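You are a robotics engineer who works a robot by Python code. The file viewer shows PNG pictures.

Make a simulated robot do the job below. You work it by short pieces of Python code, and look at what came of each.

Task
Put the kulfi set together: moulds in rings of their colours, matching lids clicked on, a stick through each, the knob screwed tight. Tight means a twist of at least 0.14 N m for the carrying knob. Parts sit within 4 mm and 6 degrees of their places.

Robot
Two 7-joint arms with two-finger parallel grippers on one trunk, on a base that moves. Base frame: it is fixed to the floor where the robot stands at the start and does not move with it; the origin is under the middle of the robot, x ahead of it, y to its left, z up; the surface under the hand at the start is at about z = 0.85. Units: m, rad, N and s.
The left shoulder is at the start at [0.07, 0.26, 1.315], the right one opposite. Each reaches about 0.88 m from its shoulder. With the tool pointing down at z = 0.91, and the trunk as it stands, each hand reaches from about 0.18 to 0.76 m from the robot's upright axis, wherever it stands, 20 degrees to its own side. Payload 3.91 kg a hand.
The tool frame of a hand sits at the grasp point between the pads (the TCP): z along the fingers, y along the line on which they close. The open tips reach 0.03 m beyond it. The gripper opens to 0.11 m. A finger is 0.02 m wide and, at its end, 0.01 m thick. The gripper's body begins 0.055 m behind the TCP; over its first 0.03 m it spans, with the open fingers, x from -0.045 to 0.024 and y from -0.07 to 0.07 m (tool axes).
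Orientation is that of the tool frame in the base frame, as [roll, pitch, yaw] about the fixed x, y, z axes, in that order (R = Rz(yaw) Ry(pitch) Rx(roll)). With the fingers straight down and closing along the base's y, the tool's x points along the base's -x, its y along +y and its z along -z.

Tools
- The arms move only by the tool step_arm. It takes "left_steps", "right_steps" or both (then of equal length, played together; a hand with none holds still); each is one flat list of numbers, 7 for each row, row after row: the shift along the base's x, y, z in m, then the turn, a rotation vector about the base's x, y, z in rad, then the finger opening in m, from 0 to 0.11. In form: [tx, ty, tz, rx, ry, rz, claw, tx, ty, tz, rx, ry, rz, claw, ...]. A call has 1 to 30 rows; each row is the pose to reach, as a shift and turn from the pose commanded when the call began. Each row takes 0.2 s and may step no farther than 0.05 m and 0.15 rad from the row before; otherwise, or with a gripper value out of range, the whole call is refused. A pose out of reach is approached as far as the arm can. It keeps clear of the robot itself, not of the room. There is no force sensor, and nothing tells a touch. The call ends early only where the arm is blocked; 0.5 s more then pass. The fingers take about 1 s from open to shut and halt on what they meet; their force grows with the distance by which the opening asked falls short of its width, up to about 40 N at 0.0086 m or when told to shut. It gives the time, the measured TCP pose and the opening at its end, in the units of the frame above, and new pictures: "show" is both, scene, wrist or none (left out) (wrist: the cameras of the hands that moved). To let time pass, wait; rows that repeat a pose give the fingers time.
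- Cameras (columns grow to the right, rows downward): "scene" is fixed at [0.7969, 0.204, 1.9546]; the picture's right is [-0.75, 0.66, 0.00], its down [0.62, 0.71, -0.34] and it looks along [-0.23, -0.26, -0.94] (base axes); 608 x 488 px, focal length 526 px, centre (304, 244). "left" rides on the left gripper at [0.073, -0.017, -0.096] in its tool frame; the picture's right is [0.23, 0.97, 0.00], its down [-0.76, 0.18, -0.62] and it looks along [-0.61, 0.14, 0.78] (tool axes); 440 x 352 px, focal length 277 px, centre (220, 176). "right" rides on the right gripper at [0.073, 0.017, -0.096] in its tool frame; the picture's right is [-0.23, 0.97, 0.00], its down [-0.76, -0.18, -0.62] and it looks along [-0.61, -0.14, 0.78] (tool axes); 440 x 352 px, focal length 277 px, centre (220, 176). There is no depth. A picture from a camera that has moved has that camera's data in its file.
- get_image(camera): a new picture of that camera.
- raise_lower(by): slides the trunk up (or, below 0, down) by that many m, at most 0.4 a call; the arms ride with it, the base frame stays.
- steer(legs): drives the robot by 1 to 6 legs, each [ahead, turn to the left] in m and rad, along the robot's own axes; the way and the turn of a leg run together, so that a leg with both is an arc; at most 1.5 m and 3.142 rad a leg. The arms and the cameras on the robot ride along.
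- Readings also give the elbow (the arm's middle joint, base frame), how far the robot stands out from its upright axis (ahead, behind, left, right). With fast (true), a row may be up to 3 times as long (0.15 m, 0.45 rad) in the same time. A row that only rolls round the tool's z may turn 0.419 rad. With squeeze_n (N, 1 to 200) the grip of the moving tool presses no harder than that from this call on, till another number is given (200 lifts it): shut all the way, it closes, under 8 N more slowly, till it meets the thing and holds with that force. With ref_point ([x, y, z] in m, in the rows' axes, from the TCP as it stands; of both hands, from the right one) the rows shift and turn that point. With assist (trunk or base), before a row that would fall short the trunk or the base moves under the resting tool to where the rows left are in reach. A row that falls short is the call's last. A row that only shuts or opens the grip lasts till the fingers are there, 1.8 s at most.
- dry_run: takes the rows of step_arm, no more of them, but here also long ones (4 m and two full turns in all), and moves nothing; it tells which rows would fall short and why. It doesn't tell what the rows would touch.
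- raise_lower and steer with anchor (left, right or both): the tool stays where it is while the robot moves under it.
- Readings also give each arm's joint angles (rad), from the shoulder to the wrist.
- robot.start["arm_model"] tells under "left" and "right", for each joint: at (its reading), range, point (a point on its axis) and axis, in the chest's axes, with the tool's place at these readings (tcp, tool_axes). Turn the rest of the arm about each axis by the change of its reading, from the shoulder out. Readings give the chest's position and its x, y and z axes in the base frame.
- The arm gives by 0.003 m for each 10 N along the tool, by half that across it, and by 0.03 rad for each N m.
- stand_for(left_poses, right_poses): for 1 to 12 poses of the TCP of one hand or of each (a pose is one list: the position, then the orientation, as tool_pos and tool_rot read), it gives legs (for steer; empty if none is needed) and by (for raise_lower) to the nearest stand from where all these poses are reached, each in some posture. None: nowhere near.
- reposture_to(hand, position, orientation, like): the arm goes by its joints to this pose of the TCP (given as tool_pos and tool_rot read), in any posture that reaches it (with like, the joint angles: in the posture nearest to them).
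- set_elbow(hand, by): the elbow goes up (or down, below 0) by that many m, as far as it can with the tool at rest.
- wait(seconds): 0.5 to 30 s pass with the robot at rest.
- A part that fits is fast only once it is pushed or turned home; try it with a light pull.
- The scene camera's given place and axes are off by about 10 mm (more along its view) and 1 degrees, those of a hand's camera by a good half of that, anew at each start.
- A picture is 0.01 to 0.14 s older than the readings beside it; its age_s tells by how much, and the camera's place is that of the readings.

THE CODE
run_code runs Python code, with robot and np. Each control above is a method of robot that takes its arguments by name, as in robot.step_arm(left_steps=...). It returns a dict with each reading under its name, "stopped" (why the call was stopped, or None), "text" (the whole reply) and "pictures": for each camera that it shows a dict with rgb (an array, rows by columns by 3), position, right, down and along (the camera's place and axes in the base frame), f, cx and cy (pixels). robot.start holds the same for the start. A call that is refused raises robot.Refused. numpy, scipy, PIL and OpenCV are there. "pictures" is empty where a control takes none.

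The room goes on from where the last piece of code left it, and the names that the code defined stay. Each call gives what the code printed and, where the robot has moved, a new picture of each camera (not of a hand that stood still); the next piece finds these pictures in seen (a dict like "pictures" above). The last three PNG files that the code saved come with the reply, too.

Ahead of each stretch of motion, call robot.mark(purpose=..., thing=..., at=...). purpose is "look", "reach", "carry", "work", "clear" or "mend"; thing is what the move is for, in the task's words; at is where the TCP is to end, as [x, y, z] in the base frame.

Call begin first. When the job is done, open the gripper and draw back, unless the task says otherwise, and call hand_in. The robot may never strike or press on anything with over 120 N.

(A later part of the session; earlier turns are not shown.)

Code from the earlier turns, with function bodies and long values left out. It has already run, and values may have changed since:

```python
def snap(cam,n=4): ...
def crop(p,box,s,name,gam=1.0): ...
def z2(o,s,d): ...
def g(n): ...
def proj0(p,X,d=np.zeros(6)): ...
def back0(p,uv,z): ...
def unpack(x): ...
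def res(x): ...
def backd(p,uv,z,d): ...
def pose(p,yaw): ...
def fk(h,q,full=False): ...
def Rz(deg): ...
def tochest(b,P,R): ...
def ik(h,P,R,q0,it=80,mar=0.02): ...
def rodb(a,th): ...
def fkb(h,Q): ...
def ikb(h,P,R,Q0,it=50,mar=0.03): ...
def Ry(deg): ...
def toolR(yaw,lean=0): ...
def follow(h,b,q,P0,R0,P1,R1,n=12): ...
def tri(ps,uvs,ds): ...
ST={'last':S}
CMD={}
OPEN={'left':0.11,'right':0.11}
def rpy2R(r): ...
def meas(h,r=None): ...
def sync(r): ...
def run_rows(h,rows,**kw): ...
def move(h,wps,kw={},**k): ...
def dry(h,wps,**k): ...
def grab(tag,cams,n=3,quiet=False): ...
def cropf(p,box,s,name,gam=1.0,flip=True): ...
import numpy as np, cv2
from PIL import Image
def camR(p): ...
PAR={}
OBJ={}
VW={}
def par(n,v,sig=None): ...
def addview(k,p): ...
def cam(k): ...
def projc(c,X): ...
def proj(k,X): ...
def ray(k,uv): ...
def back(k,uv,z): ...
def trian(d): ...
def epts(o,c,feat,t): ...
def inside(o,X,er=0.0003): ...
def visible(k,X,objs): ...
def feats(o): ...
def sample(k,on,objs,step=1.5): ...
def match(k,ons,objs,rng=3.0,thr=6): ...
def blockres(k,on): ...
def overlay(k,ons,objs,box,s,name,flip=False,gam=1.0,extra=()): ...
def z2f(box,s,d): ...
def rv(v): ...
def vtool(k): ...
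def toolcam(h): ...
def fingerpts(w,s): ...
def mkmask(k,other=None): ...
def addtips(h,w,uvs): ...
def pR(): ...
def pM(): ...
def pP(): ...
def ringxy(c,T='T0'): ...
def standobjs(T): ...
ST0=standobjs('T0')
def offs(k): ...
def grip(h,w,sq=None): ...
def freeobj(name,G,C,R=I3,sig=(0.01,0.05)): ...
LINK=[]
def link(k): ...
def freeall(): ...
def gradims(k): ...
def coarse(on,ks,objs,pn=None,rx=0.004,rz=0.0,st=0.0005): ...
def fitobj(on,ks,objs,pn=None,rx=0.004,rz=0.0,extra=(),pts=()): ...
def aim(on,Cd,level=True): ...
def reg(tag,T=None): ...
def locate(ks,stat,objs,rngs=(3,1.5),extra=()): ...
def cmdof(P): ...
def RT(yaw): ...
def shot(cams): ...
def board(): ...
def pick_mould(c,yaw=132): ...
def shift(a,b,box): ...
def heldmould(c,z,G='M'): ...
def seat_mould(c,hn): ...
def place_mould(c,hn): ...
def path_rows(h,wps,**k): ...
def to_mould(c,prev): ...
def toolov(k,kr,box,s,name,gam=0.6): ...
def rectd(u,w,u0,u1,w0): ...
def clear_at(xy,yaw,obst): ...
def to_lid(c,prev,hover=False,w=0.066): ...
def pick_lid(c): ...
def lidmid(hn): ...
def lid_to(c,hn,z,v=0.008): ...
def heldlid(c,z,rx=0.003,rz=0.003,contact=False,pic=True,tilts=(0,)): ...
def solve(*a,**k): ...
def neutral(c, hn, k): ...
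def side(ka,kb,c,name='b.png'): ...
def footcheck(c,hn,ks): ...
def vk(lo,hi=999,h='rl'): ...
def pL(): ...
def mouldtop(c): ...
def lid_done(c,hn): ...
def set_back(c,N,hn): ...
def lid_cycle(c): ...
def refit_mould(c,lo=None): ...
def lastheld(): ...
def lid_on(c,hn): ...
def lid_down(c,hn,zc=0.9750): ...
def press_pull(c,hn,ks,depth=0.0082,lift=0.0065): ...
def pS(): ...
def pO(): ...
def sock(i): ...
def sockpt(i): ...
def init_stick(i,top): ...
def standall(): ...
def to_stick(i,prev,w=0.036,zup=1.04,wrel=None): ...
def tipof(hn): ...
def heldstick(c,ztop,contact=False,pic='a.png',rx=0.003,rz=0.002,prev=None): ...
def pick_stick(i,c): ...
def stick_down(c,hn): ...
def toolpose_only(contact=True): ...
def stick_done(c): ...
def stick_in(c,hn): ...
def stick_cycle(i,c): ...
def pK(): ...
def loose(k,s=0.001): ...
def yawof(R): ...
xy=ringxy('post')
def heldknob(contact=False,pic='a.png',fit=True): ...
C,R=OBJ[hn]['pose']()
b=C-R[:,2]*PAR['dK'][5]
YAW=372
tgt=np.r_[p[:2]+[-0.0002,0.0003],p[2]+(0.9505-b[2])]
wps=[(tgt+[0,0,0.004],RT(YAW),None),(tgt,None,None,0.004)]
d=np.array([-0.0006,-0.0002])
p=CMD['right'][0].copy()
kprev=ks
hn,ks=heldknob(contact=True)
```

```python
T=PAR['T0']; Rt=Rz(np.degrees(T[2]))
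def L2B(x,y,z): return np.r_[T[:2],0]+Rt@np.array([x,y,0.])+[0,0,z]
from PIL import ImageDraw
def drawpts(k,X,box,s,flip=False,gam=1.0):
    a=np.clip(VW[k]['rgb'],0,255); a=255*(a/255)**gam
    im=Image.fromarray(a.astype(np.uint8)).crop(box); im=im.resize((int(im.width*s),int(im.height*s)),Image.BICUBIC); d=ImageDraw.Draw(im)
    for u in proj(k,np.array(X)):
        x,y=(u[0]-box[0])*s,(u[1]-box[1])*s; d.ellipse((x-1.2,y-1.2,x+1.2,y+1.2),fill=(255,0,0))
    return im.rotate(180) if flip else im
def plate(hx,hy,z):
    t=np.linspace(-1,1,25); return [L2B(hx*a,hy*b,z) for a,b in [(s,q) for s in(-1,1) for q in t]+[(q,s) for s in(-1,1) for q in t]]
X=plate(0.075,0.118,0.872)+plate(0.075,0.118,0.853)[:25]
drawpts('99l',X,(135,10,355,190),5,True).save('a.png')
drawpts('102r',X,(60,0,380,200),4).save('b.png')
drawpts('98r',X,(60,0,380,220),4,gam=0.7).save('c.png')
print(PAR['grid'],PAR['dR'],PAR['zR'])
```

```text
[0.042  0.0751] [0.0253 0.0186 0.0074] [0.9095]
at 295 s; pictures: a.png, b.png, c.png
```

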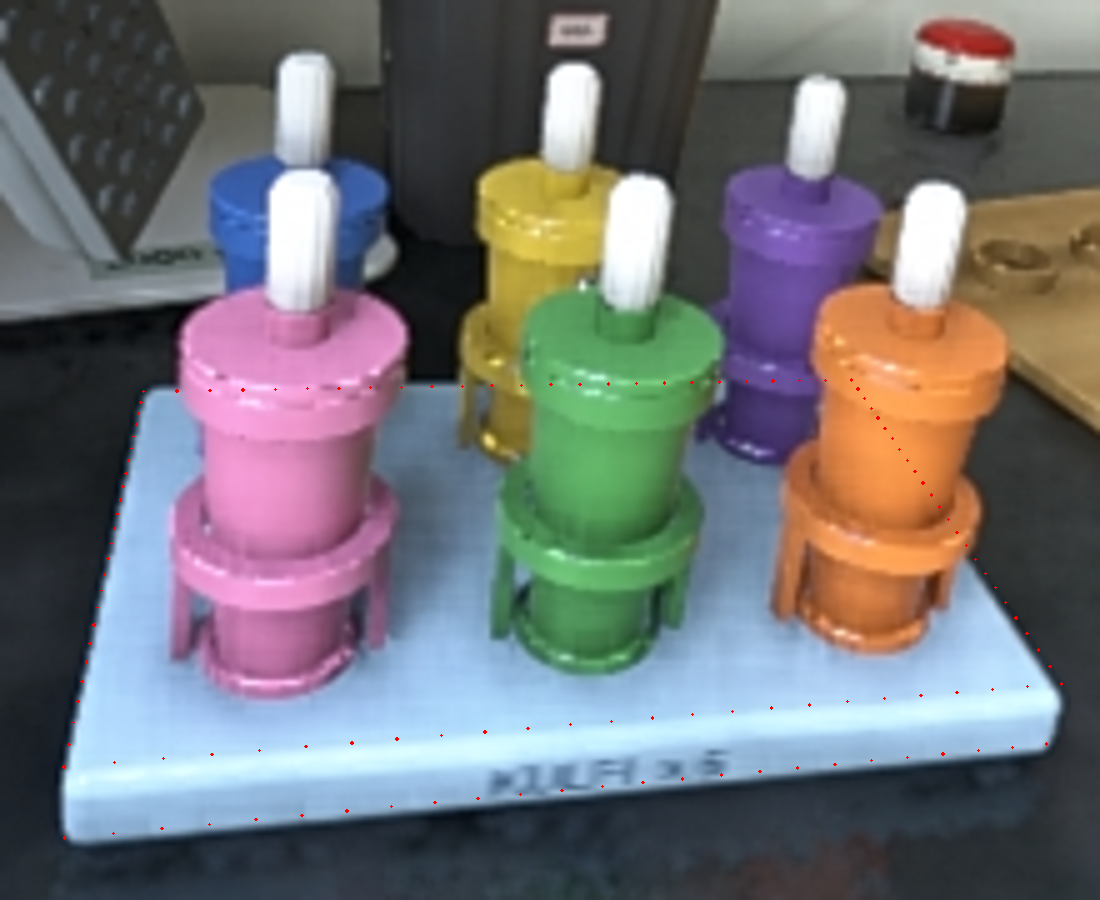

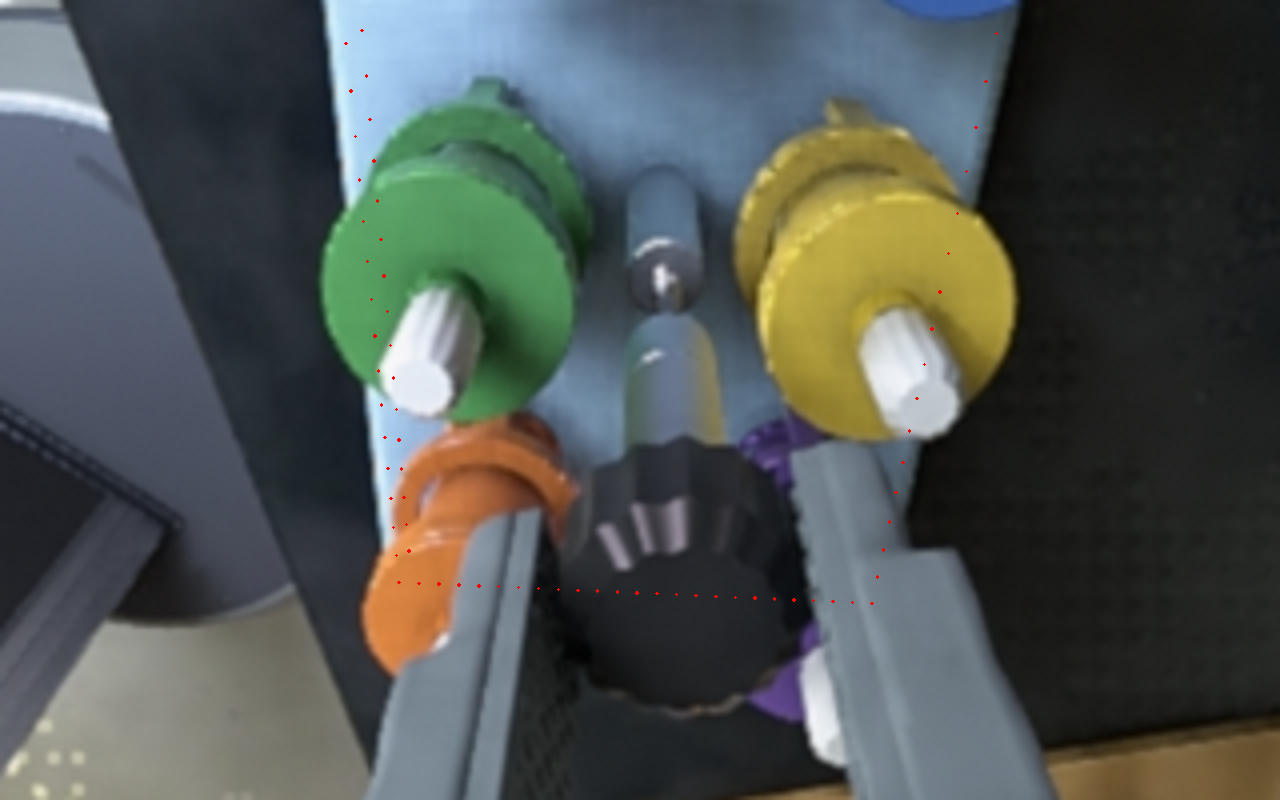

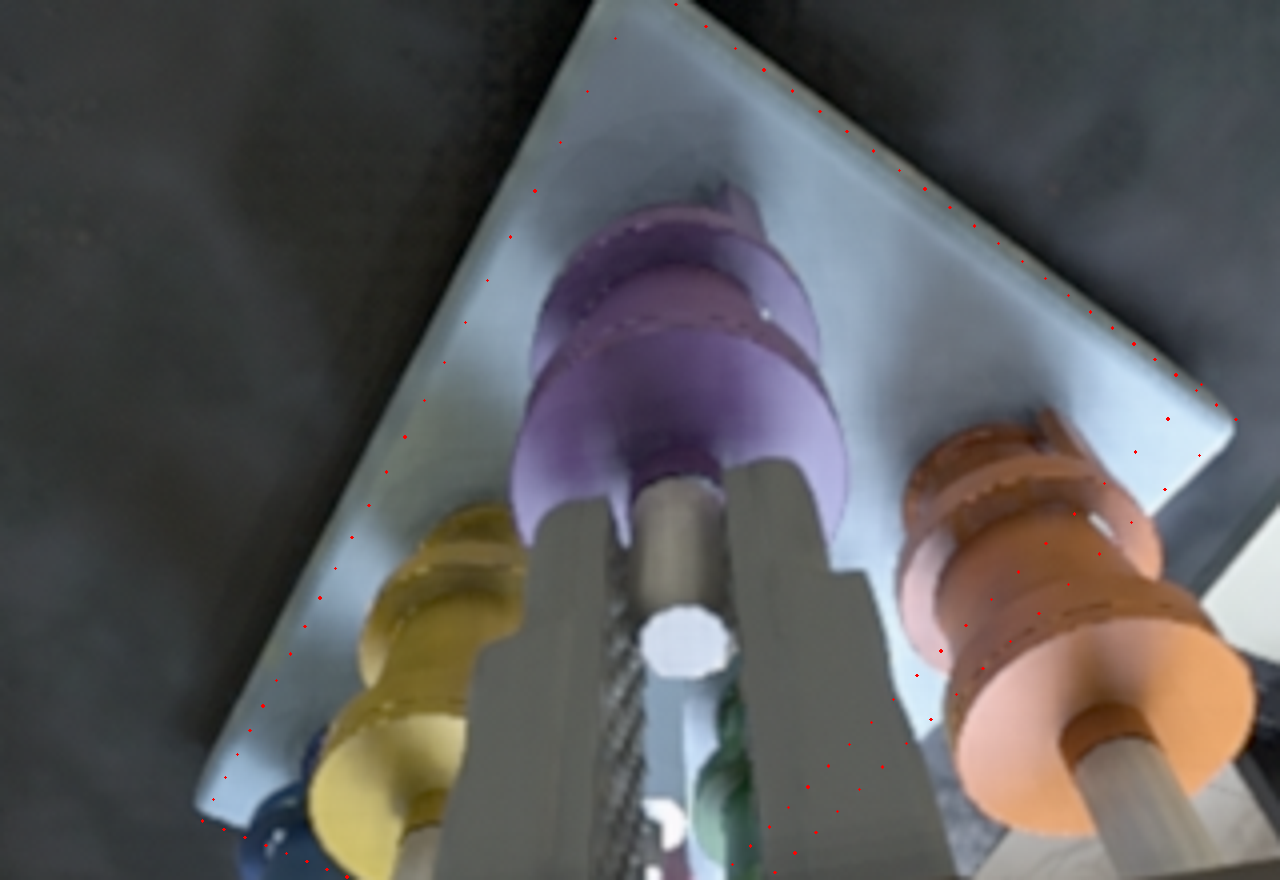

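```python
X=plate(0.0795,0.117,0.871)+plate(0.0795,0.117,0.853)[:25]
drawpts('99l',X,(135,10,355,190),5,True).save('a.png')
drawpts('102r',X,(60,0,380,200),4).save('b.png')
LY=np.degrees(T[2]); RL=toolR(LY,42); tipc=RL@np.array([0.0095,0,0.0295])
PL=L2B(-0.068,0,0.871)-tipc; print(PL,tipc, CMD['left'], OPEN)
wl=[(PL+[-0.012,0,0.035],RL,0.065),(PL+[0,0,0.008],None,None,0.012)]
r=dry('left',wl,blend=0.015)
```

```text
[0.5579 0.2658 0.8993] [ 0.0127 -0.0008 -0.0283] (array([0.417 , 0.3204, 1.0753]), array([[-0.7239,  0.4695,  0.5056],
       [ 0.3857,  0.883 , -0.2676],
       [-0.572 ,  0.0013, -0.8202]])) {'left': 0.11, 'right': 0.0}
9 rows; every row is in reach
at 295 s; pictures: scene, a.png, b.png
```

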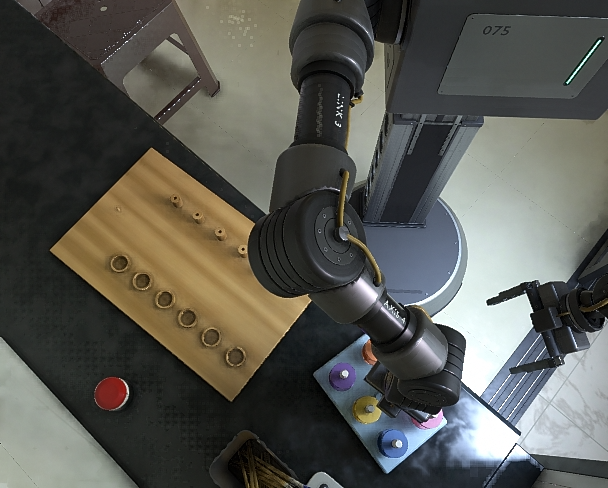

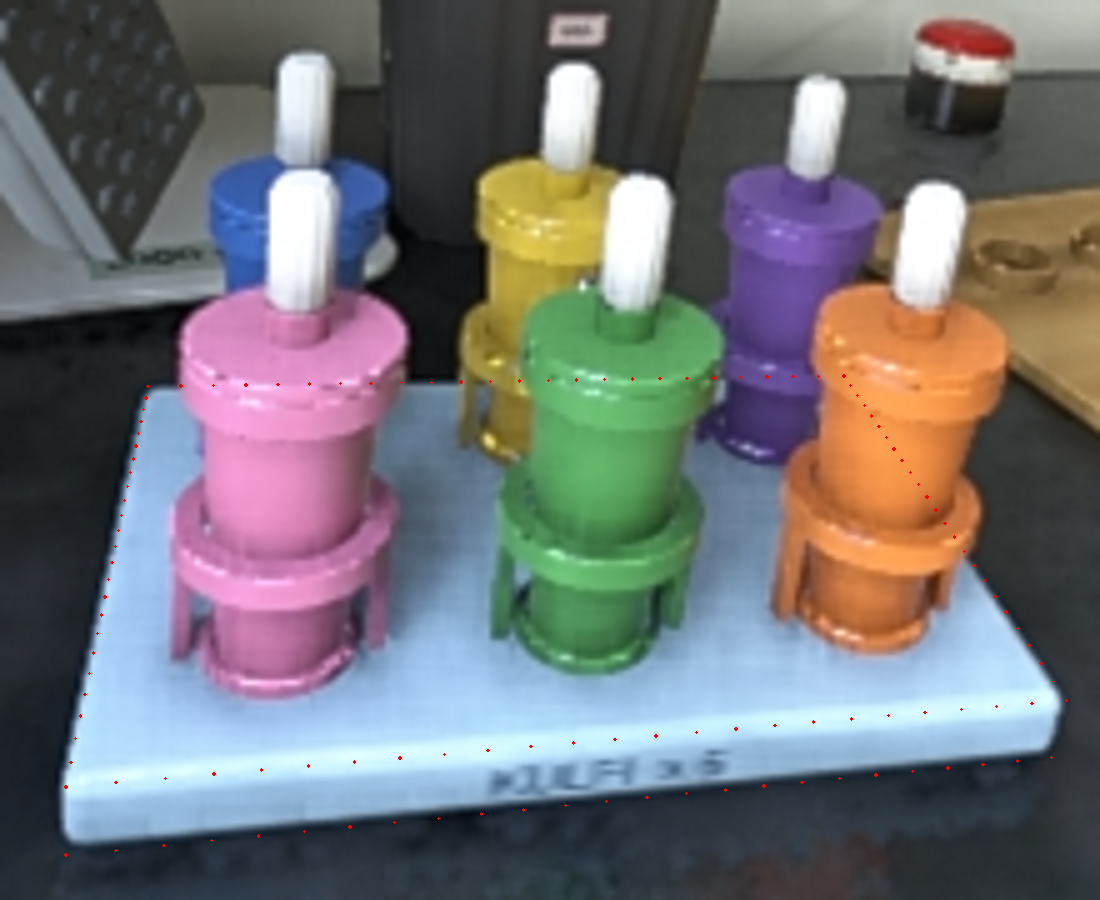

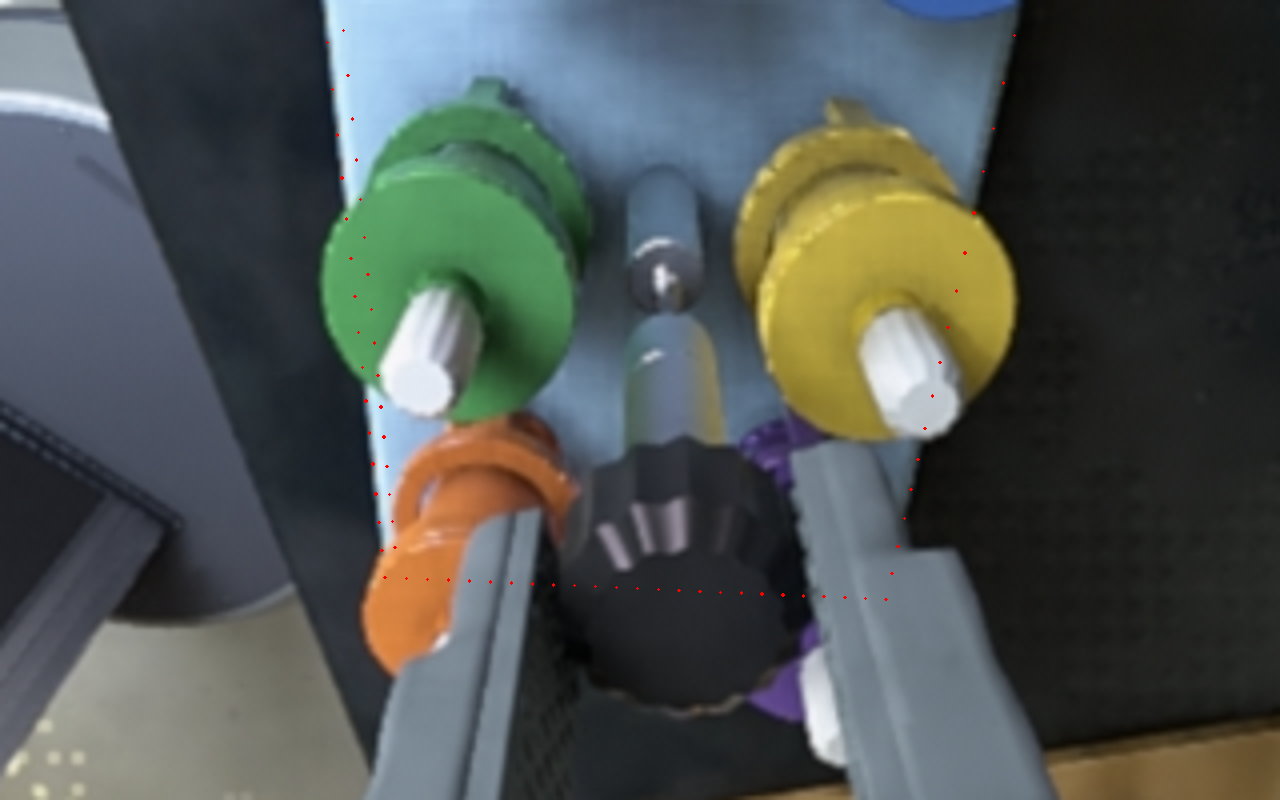

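```python
robot.mark(purpose='reach',thing='stand of the kulfi set (to hold it)',at=PL.tolist())
move('left',wl,blend=0.015,vmax=0.035)
print(ST['last']['chest position'],ST['last']['left_joint angles'],ST['last']['right_joint angles'])
LEFTOBS=False
_link0=link
def link(k):
    p=VW[k]
    if p['cam']=='left':
        LINK.append(((lambda:offs(k)/np.array([0.003]*3+[0.01]*3)),['v'+k]))
    else: _link0(k)
kprev=ks
hn,ks=heldknob(contact=True)
print('slip',shift(kprev[0],ks[0],(212,105,250,150)))
kl=shot(['left'])[0]
locate([kl],ST0,standall(),rngs=(10,6,4,2.5,1.5))
print('left offs',np.round(offs(kl)*1e3,1))
overlay(kl,ST0,standall(),(0,0,440,352),2.6,'b.png',flip=True)
```

```text
left t=297.6 pos [0.5579 0.2653 0.9081] err mm [ 0.  -0.5  0.8] rot err deg [ 0.11 -0.01 -0.21] open 0.0653 rows 10
[0.151, -0.0609, 1.4024] [1.103, 0.115, -1.997, 1.417, -0.216, -0.548, 1.581] [1.707, 0.164, -2.279, 1.459, -0.902, 0.204, -2.772]
KNOB top-post [ 0.13 -0.06] bottom-post [-0.39 -0.39] top z 1.0245 bottom z 0.9405 tilt [-0.22  0.35] in tool [ 0.18 -0.41  8.82] [-0.6  -0.02] give [ 1.   0.2  3.1 -2.1 -4.2 -3.7]
slip (array([-0.04, -0.03], dtype=float32), 0.993)
left offs [ 0.8  0.7 -0.7  2.   0.6 -6.3]
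at 298 s; pictures: scene, left, a.png, b.png
```

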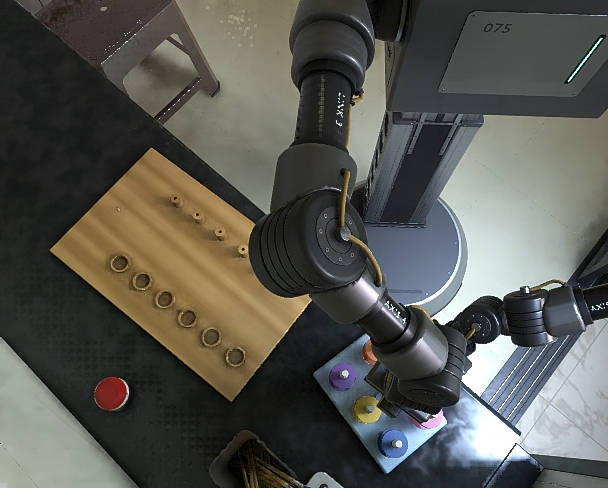

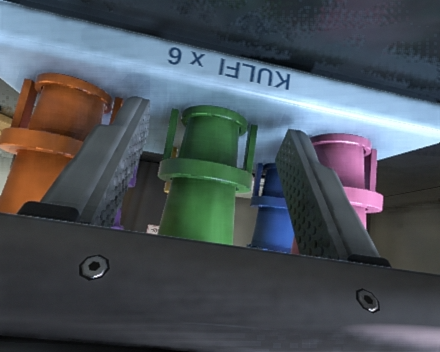

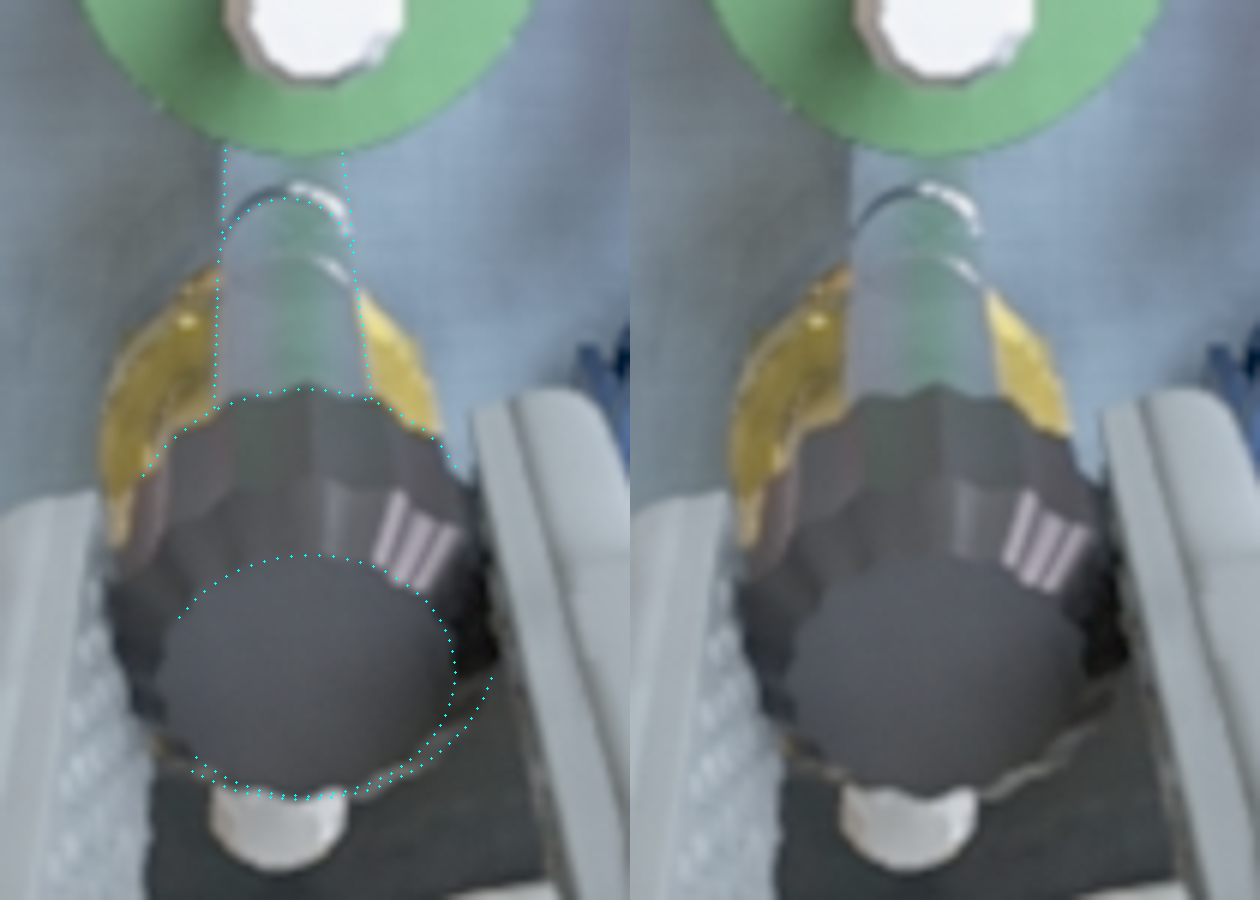

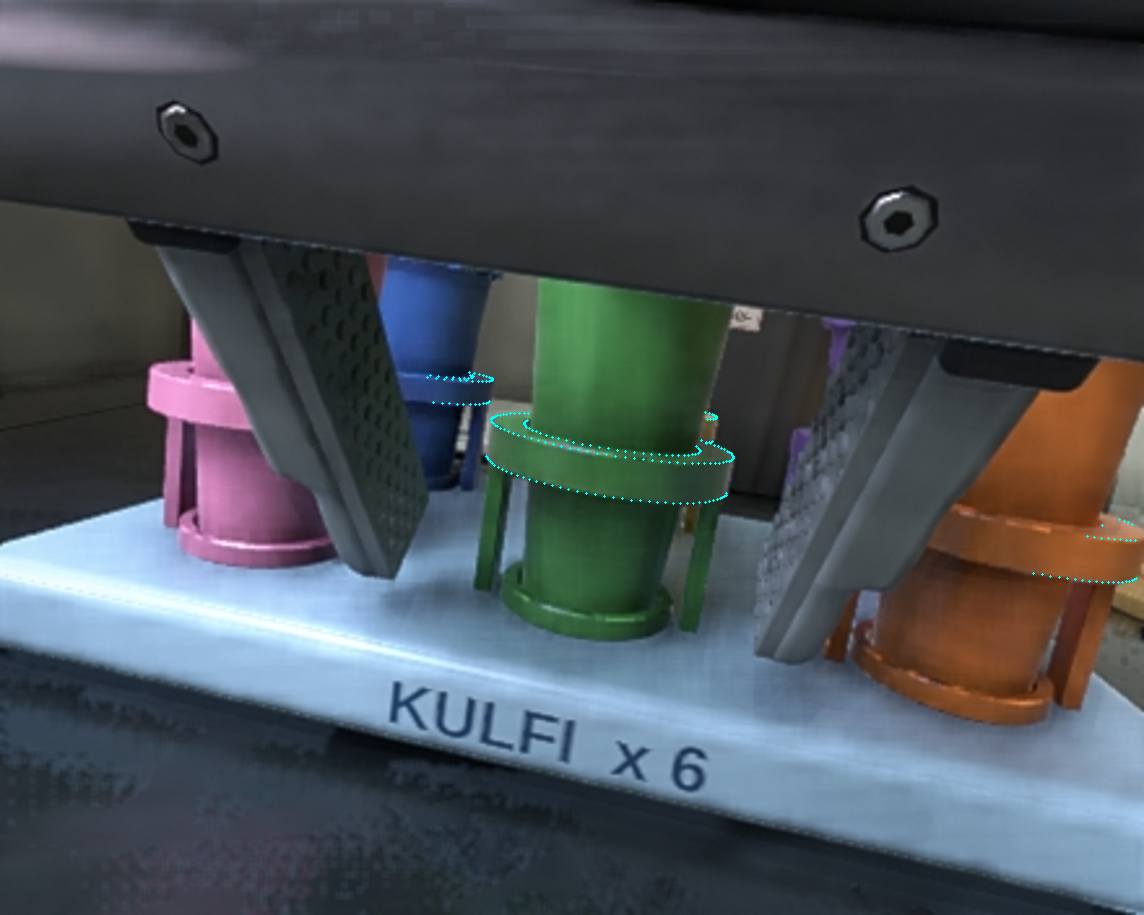

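```python
X=plate(0.080,0.117,0.871)[:25]+plate(0.080,0.117,0.853)[:25]
X+=[L2B(-0.042+0.0175*np.cos(a),0.0175*np.sin(a),0.871) for a in np.linspace(np.pi/2,3*np.pi/2,15)]
X+=[L2B(-0.045,s*0.023,z) for s in(-1,1) for z in (0.869,0.871,0.873)]
X+=[L2B(-0.068,s*(0.0325+t),z) for s in(-1,1) for z in (0.871,0.879) for t in (0,0.008)]
drawpts(kl,X,(100,30,340,200),6,True).save('a.png')
```

```text
at 298 s; pictures: a.png
```

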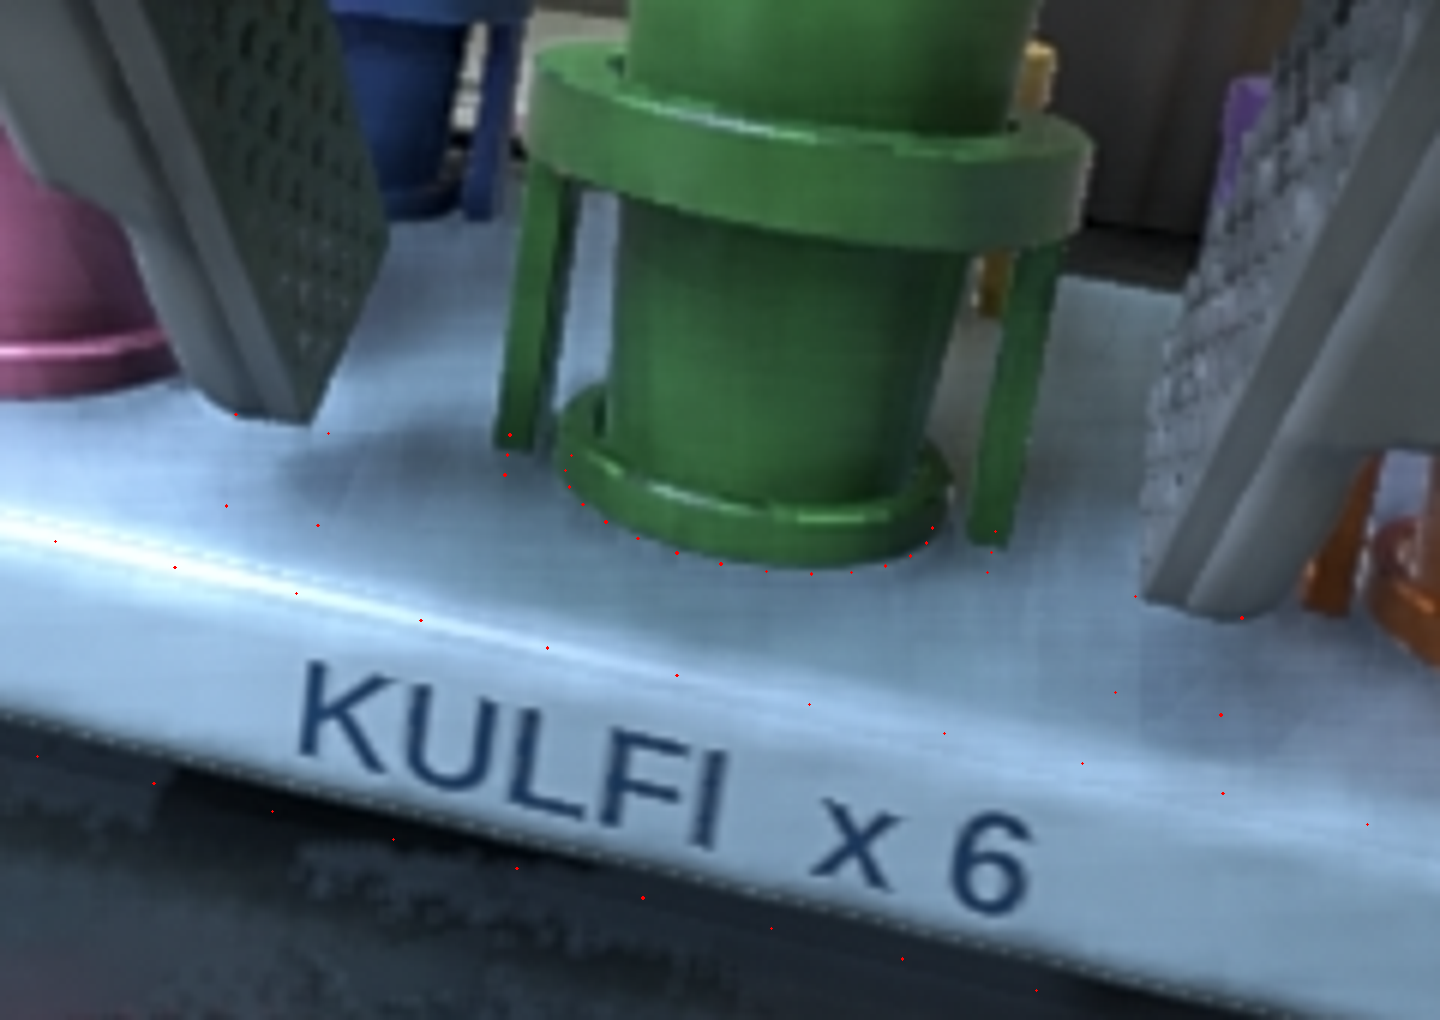

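```python
pl=CMD['left'][0].copy()
robot.mark(purpose='work',thing='stand of the kulfi set (hold it still)',at=(pl+[0,0,-0.008]).tolist())
move('left',[(pl+[0,0,-0.0107],None,None,0.003)])
kl0=kl; kl=shot(['left'])[0]
locate([kl],ST0,standall(),rngs=(10,6,4,2.5,1.5))
print('left offs',np.round(offs(kl)*1e3,1),'change',np.round((offs(kl)-offs(kl0))*1e3,1))
overlay(kl,ST0,standall(),(0,0,440,352),2.6,'b.png',flip=True)
kprev=ks
hn,ks=heldknob(contact=True,pic=None)
print('slip',shift(kprev[0],ks[0],(212,105,250,150)),'scene shift in right cam',shift(kprev[0],ks[0],(60,0,400,70)))
```

```text
left t=298.6 pos [0.5581 0.2671 0.8999] err mm [0.2 1.3 3.3] rot err deg [-0.   -0.4  -0.29] open 0.0652 rows 4
left offs [ 2.5  1.2  3.3 -0.1 -5.6 -5.2] change [ 1.7  0.5  4.  -2.2 -6.2  1.1]
KNOB top-post [ 0.08 -0.09] bottom-post [-0.37 -0.41] top z 1.0245 bottom z 0.9405 tilt [-0.22  0.31] in tool [ 0.18 -0.39  8.81] [-0.6  0. ] give [ 0.9  0.1  3.1 -1.7 -4.8 -3.8]
slip (array([0.01, 0.  ], dtype=float32), 0.999) scene shift in right cam (array([0.02, 0.03], dtype=float32), 0.998)
at 299 s; pictures: scene, left, b.png
```

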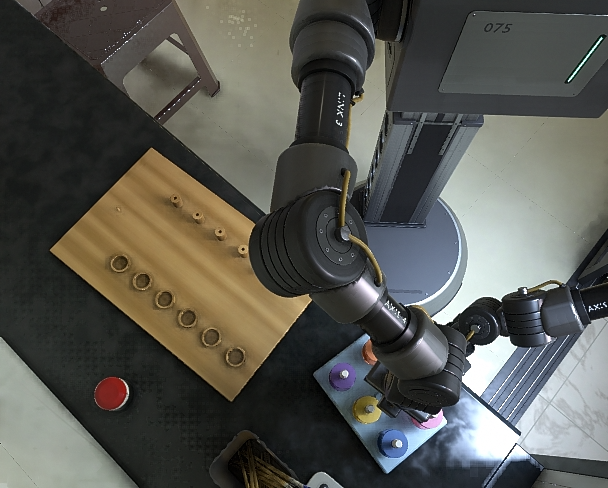

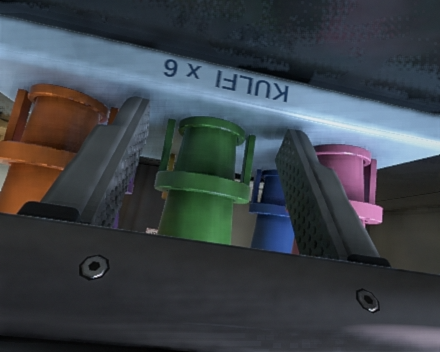

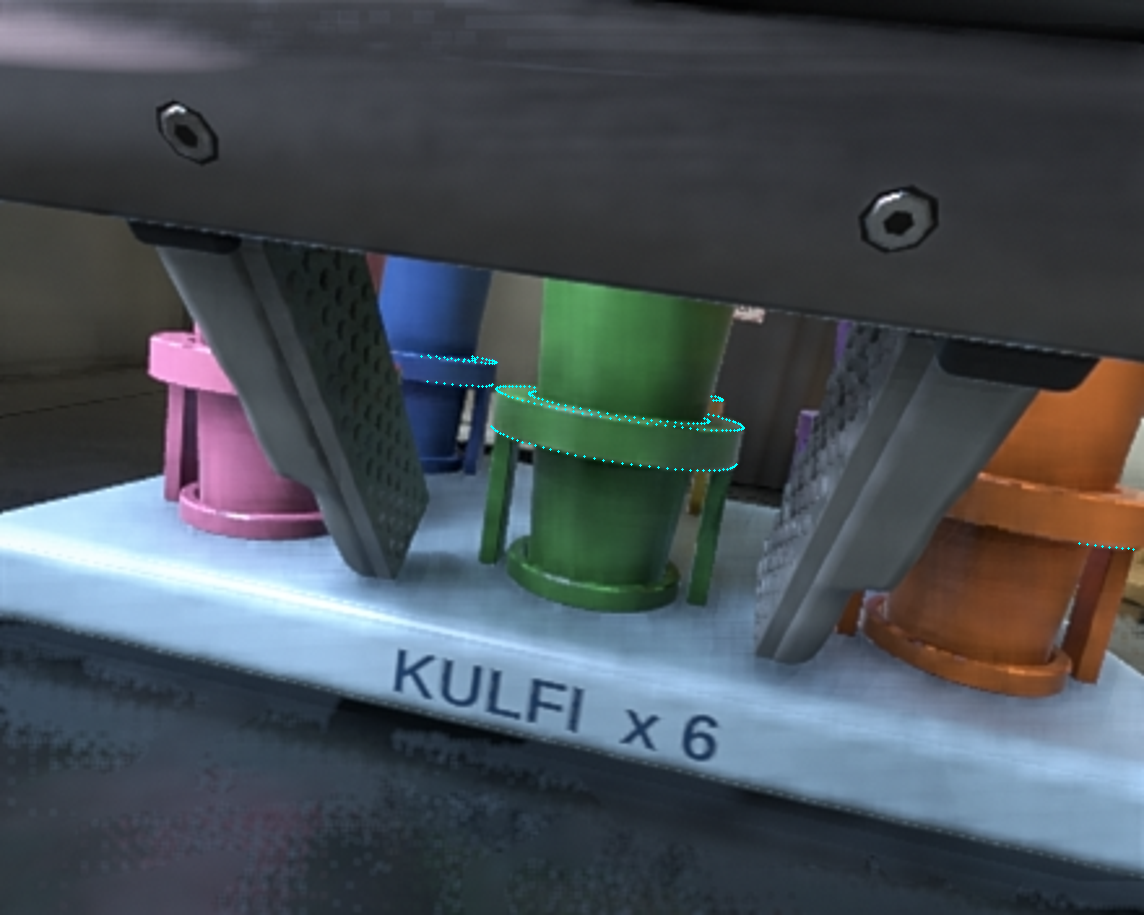

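```python
KL0=kl
def turn(deg,dz=0.0,w=0.14,op=None,**kw):
    global YAW
    a=np.radians(abs(deg)); sg=-np.sign(deg)   # deg>0: clockwise seen from above
    ax=-CMD['right'][1][:,2]
    n=int(np.ceil(a/w))+1; wt=np.ones(n); wt[0]=wt[-1]=0.5
    s=np.cumsum(wt)/wt.sum()
    rows=[[0,0,dz*t,*(ax*sg*a*t),OPEN['right'] if op is None else op] for t in s]
    r=run_rows('right',rows,**kw); YAW-=deg; return r
def report(kprev):
    global hn,ks
    hn,ks=heldknob(contact=True)
    print('yaw',YAW,'q',ST['last']['right_joint angles'],'cmd z %.4f'%CMD['right'][0][2])
    l=shot(['left'])[0]; print('tray in left cam',shift(KL0,l,(150,50,290,215)))
    Image.fromarray(np.hstack([overlay(k,[],[],(190,95,275,185),8,None,gam=0.55) for k in (kprev[0],ks[0])])).save('c.png')
robot.mark(purpose='work',thing='carrying knob (screw it on)',at=[xy[0],xy[1],1.03])
turn(120)
report(ks)
```

```text
right t=302.2 pos [0.6382 0.2586 1.0331] err mm [ 1.1 -2.5  3.7] rot err deg [-0.36  0.06 -0.1 ] open 0.0306 rows 16
KNOB top-post [-0.25 -0.27] bottom-post [0.23 0.21] top z 1.0240 bottom z 0.9400 tilt [ 0.33 -0.33] in tool [ 0.03 -0.3   9.16] [-0.75 -0.12] give [ 0.8 -0.5  2.9 -6.   0.4 -0. ]
yaw 252 q [1.538, 0.25, -1.916, 1.381, -1.222, 0.038, -0.853] cmd z 1.0294
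tray in left cam (array([-0.13,  0.2 ], dtype=float32), 0.994)
at 302 s; pictures: scene, right, a.png, c.png
```

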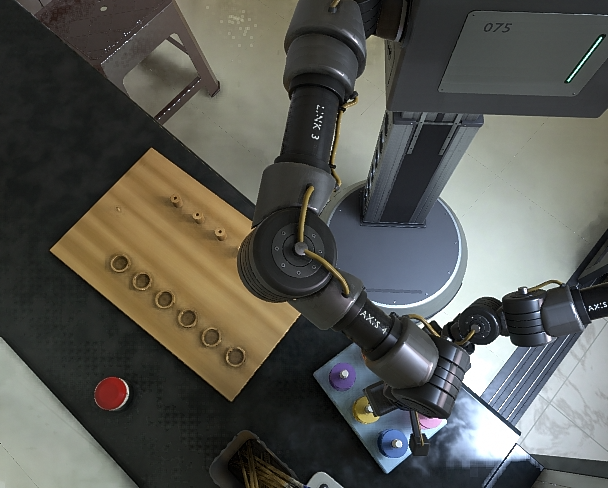

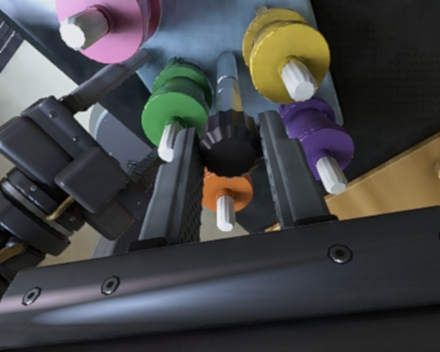

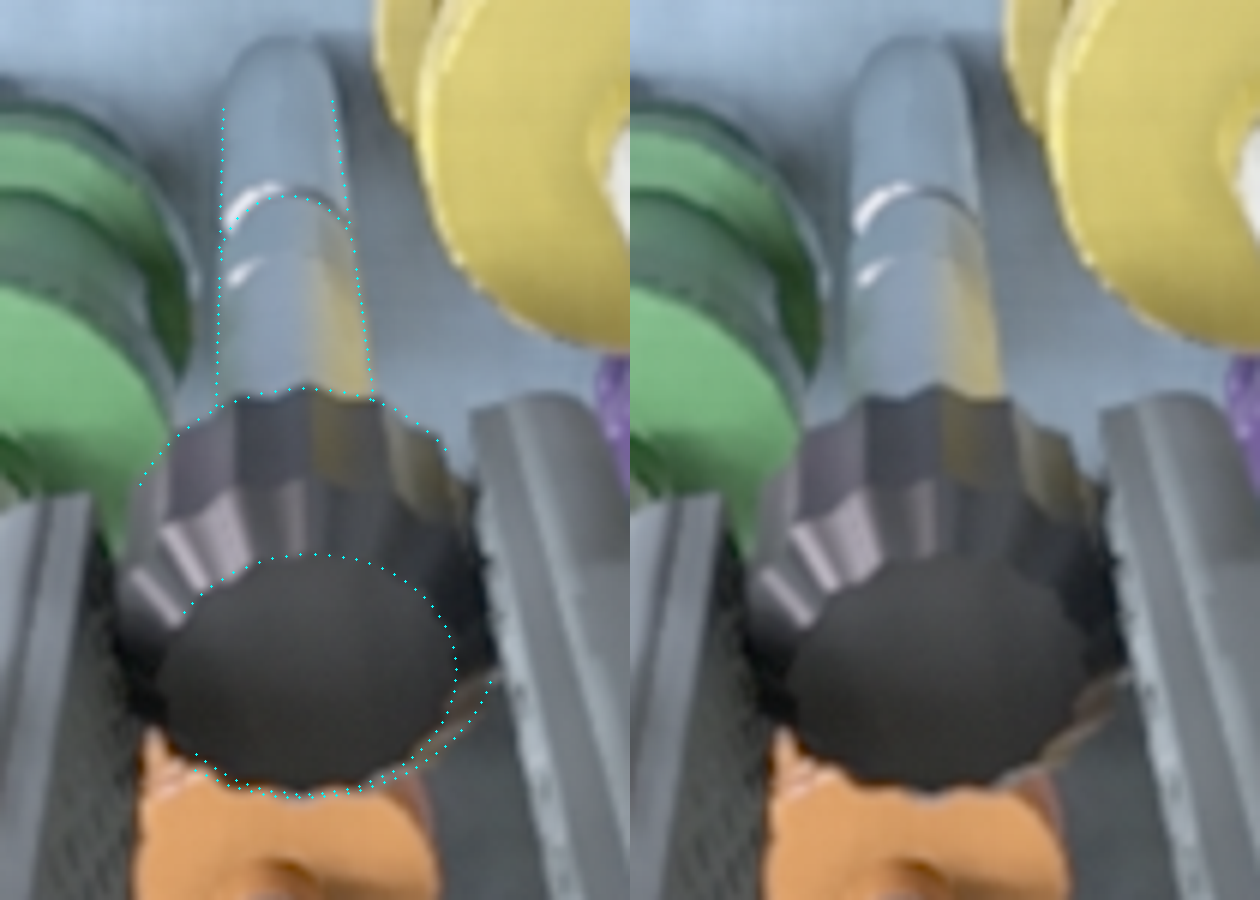

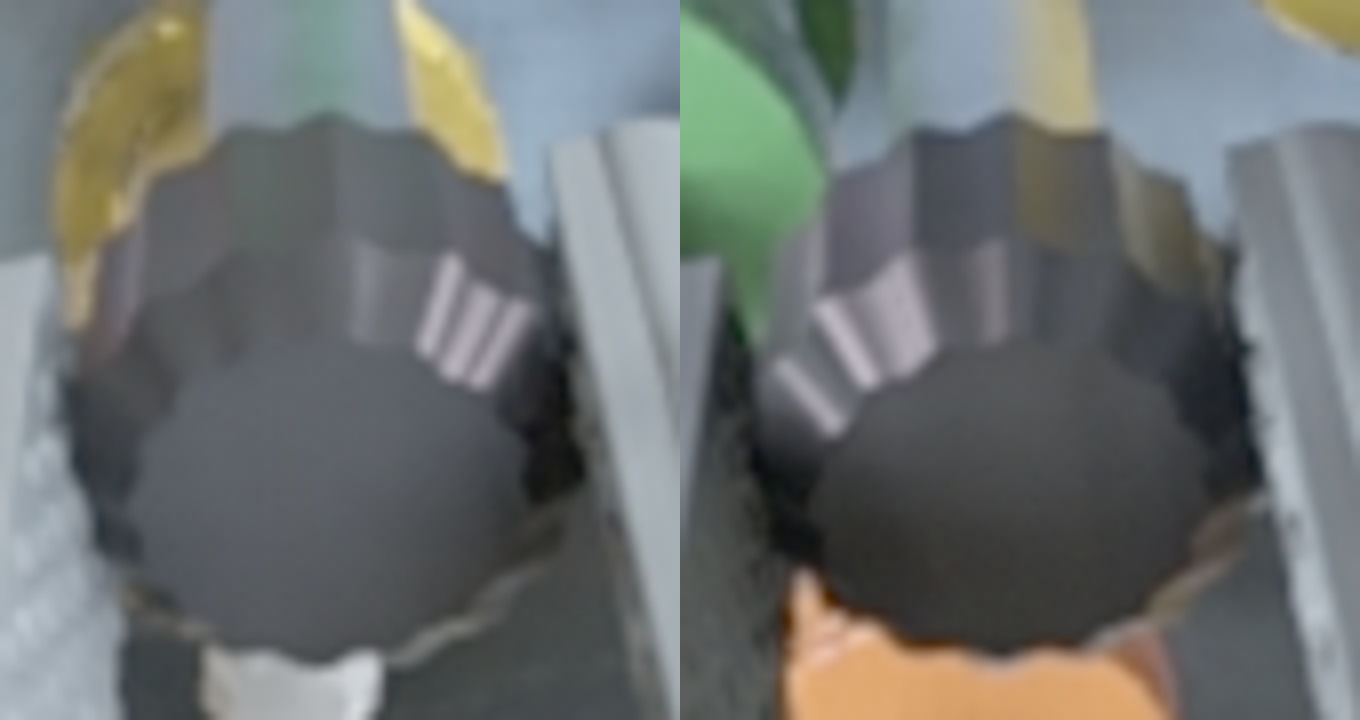

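```python
turn(110,dz=-0.0002)
report(ks)
```

```text
right t=305.5 pos [0.6376 0.2603 1.0334] err mm [ 0.5 -0.8  4.2] rot err deg [ 0.21  0.05 -0.17] open 0.0306 rows 15
KNOB top-post [ 0.08 -0.17] bottom-post [ 0.38 -0.38] top z 1.0242 bottom z 0.9402 tilt [-0.14 -0.2 ] in tool [ 0.57 -0.22  8.49] [-0.42 -0.1 ] give [ 0.3 -0.2  2.7  3.4  1.2  0.4]
yaw 142 q [1.525, 0.257, -1.899, 1.386, -1.225, 0.019, 1.063] cmd z 1.0292
tray in left cam (array([0.02, 0.31], dtype=float32), 0.994)
at 305 s; pictures: scene, right, a.png, c.png
```

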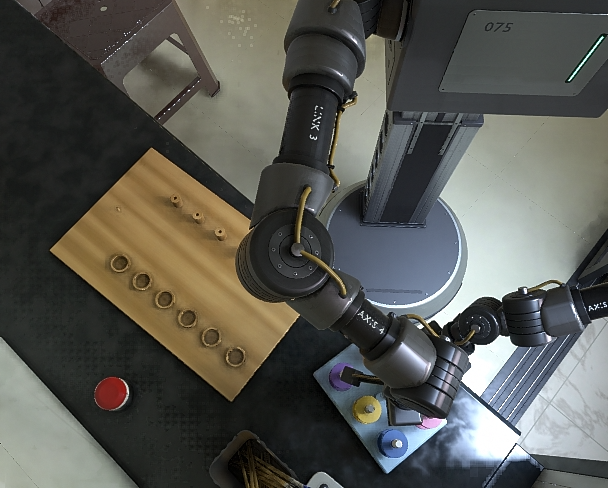

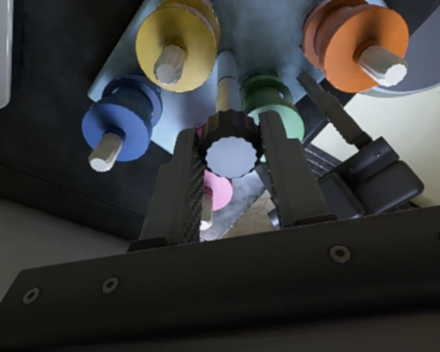

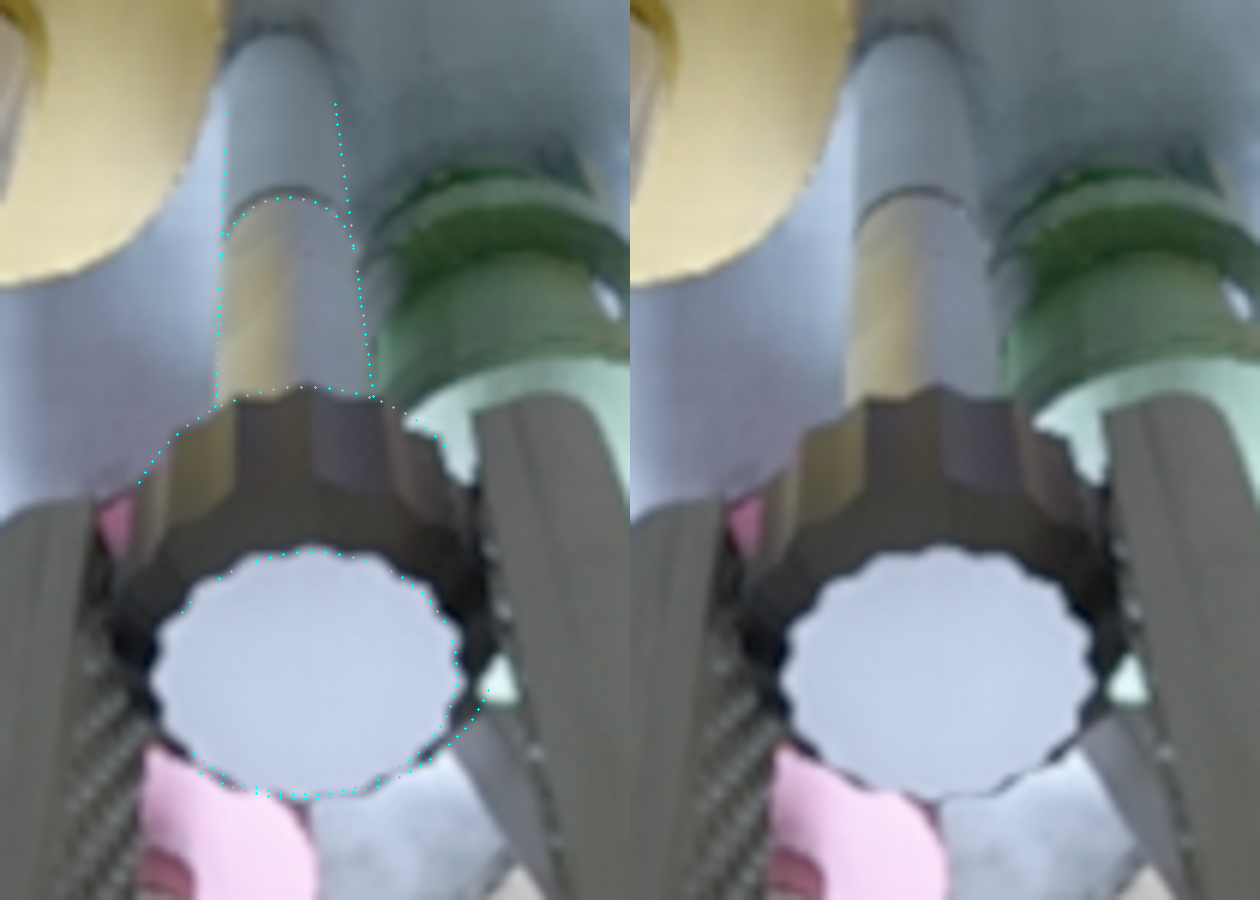

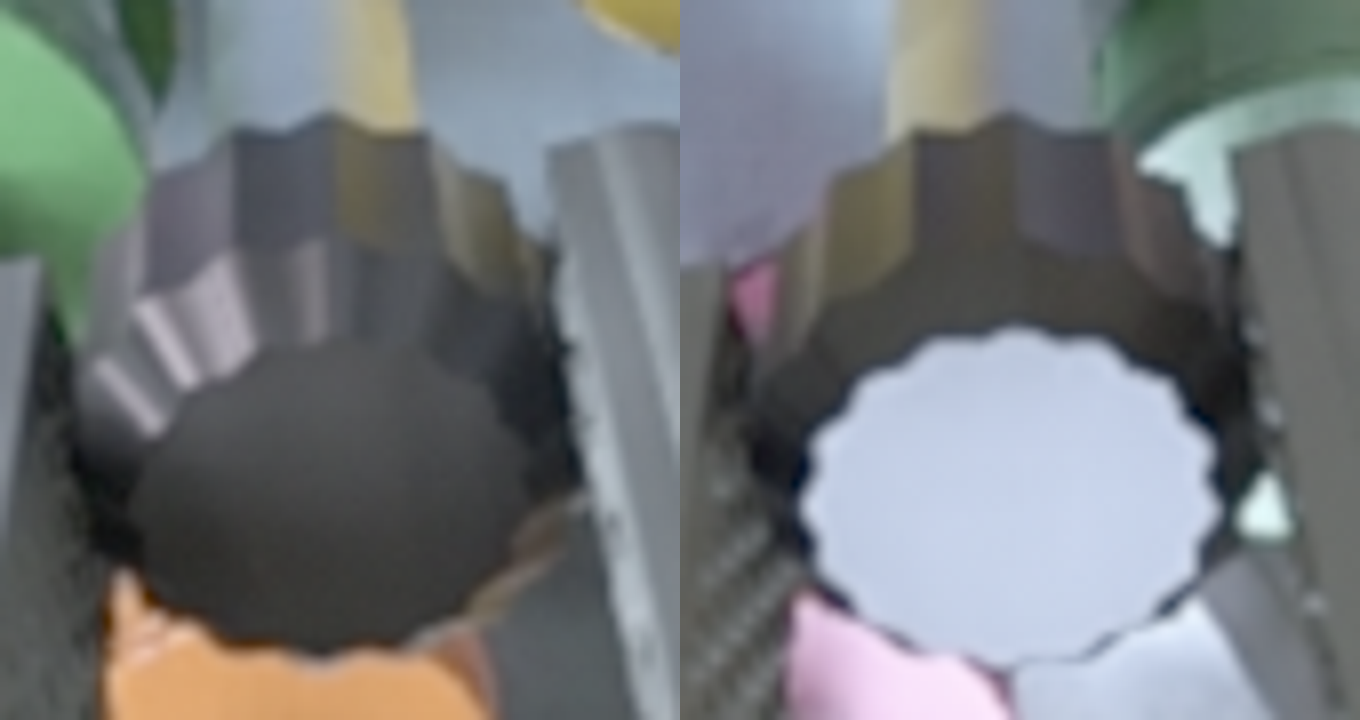

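```python
turn(105,dz=-0.0001)
report(ks)
```

```text
right t=308.9 pos [0.6379 0.2604 1.0331] err mm [ 0.8 -0.7  4. ] rot err deg [ 0.19 -0.19 -0.25] open 0.0306 rows 15
KNOB top-post [0.32 0.16] bottom-post [ 0.08 -0.22] top z 1.0229 bottom z 0.9389 tilt [-0.26  0.16] in tool [-0.13 -0.32  9.63] [-0.55 -0.  ] give [ 0.8  0.1  2.6  1.3 -4.8 -1.7]
yaw 37 q [1.475, 0.267, -1.789, 1.363, -1.314, -0.044, 2.859] cmd z 1.0291
tray in left cam (array([0.01, 0.29], dtype=float32), 0.994)
at 309 s; pictures: scene, right, a.png, c.png
```

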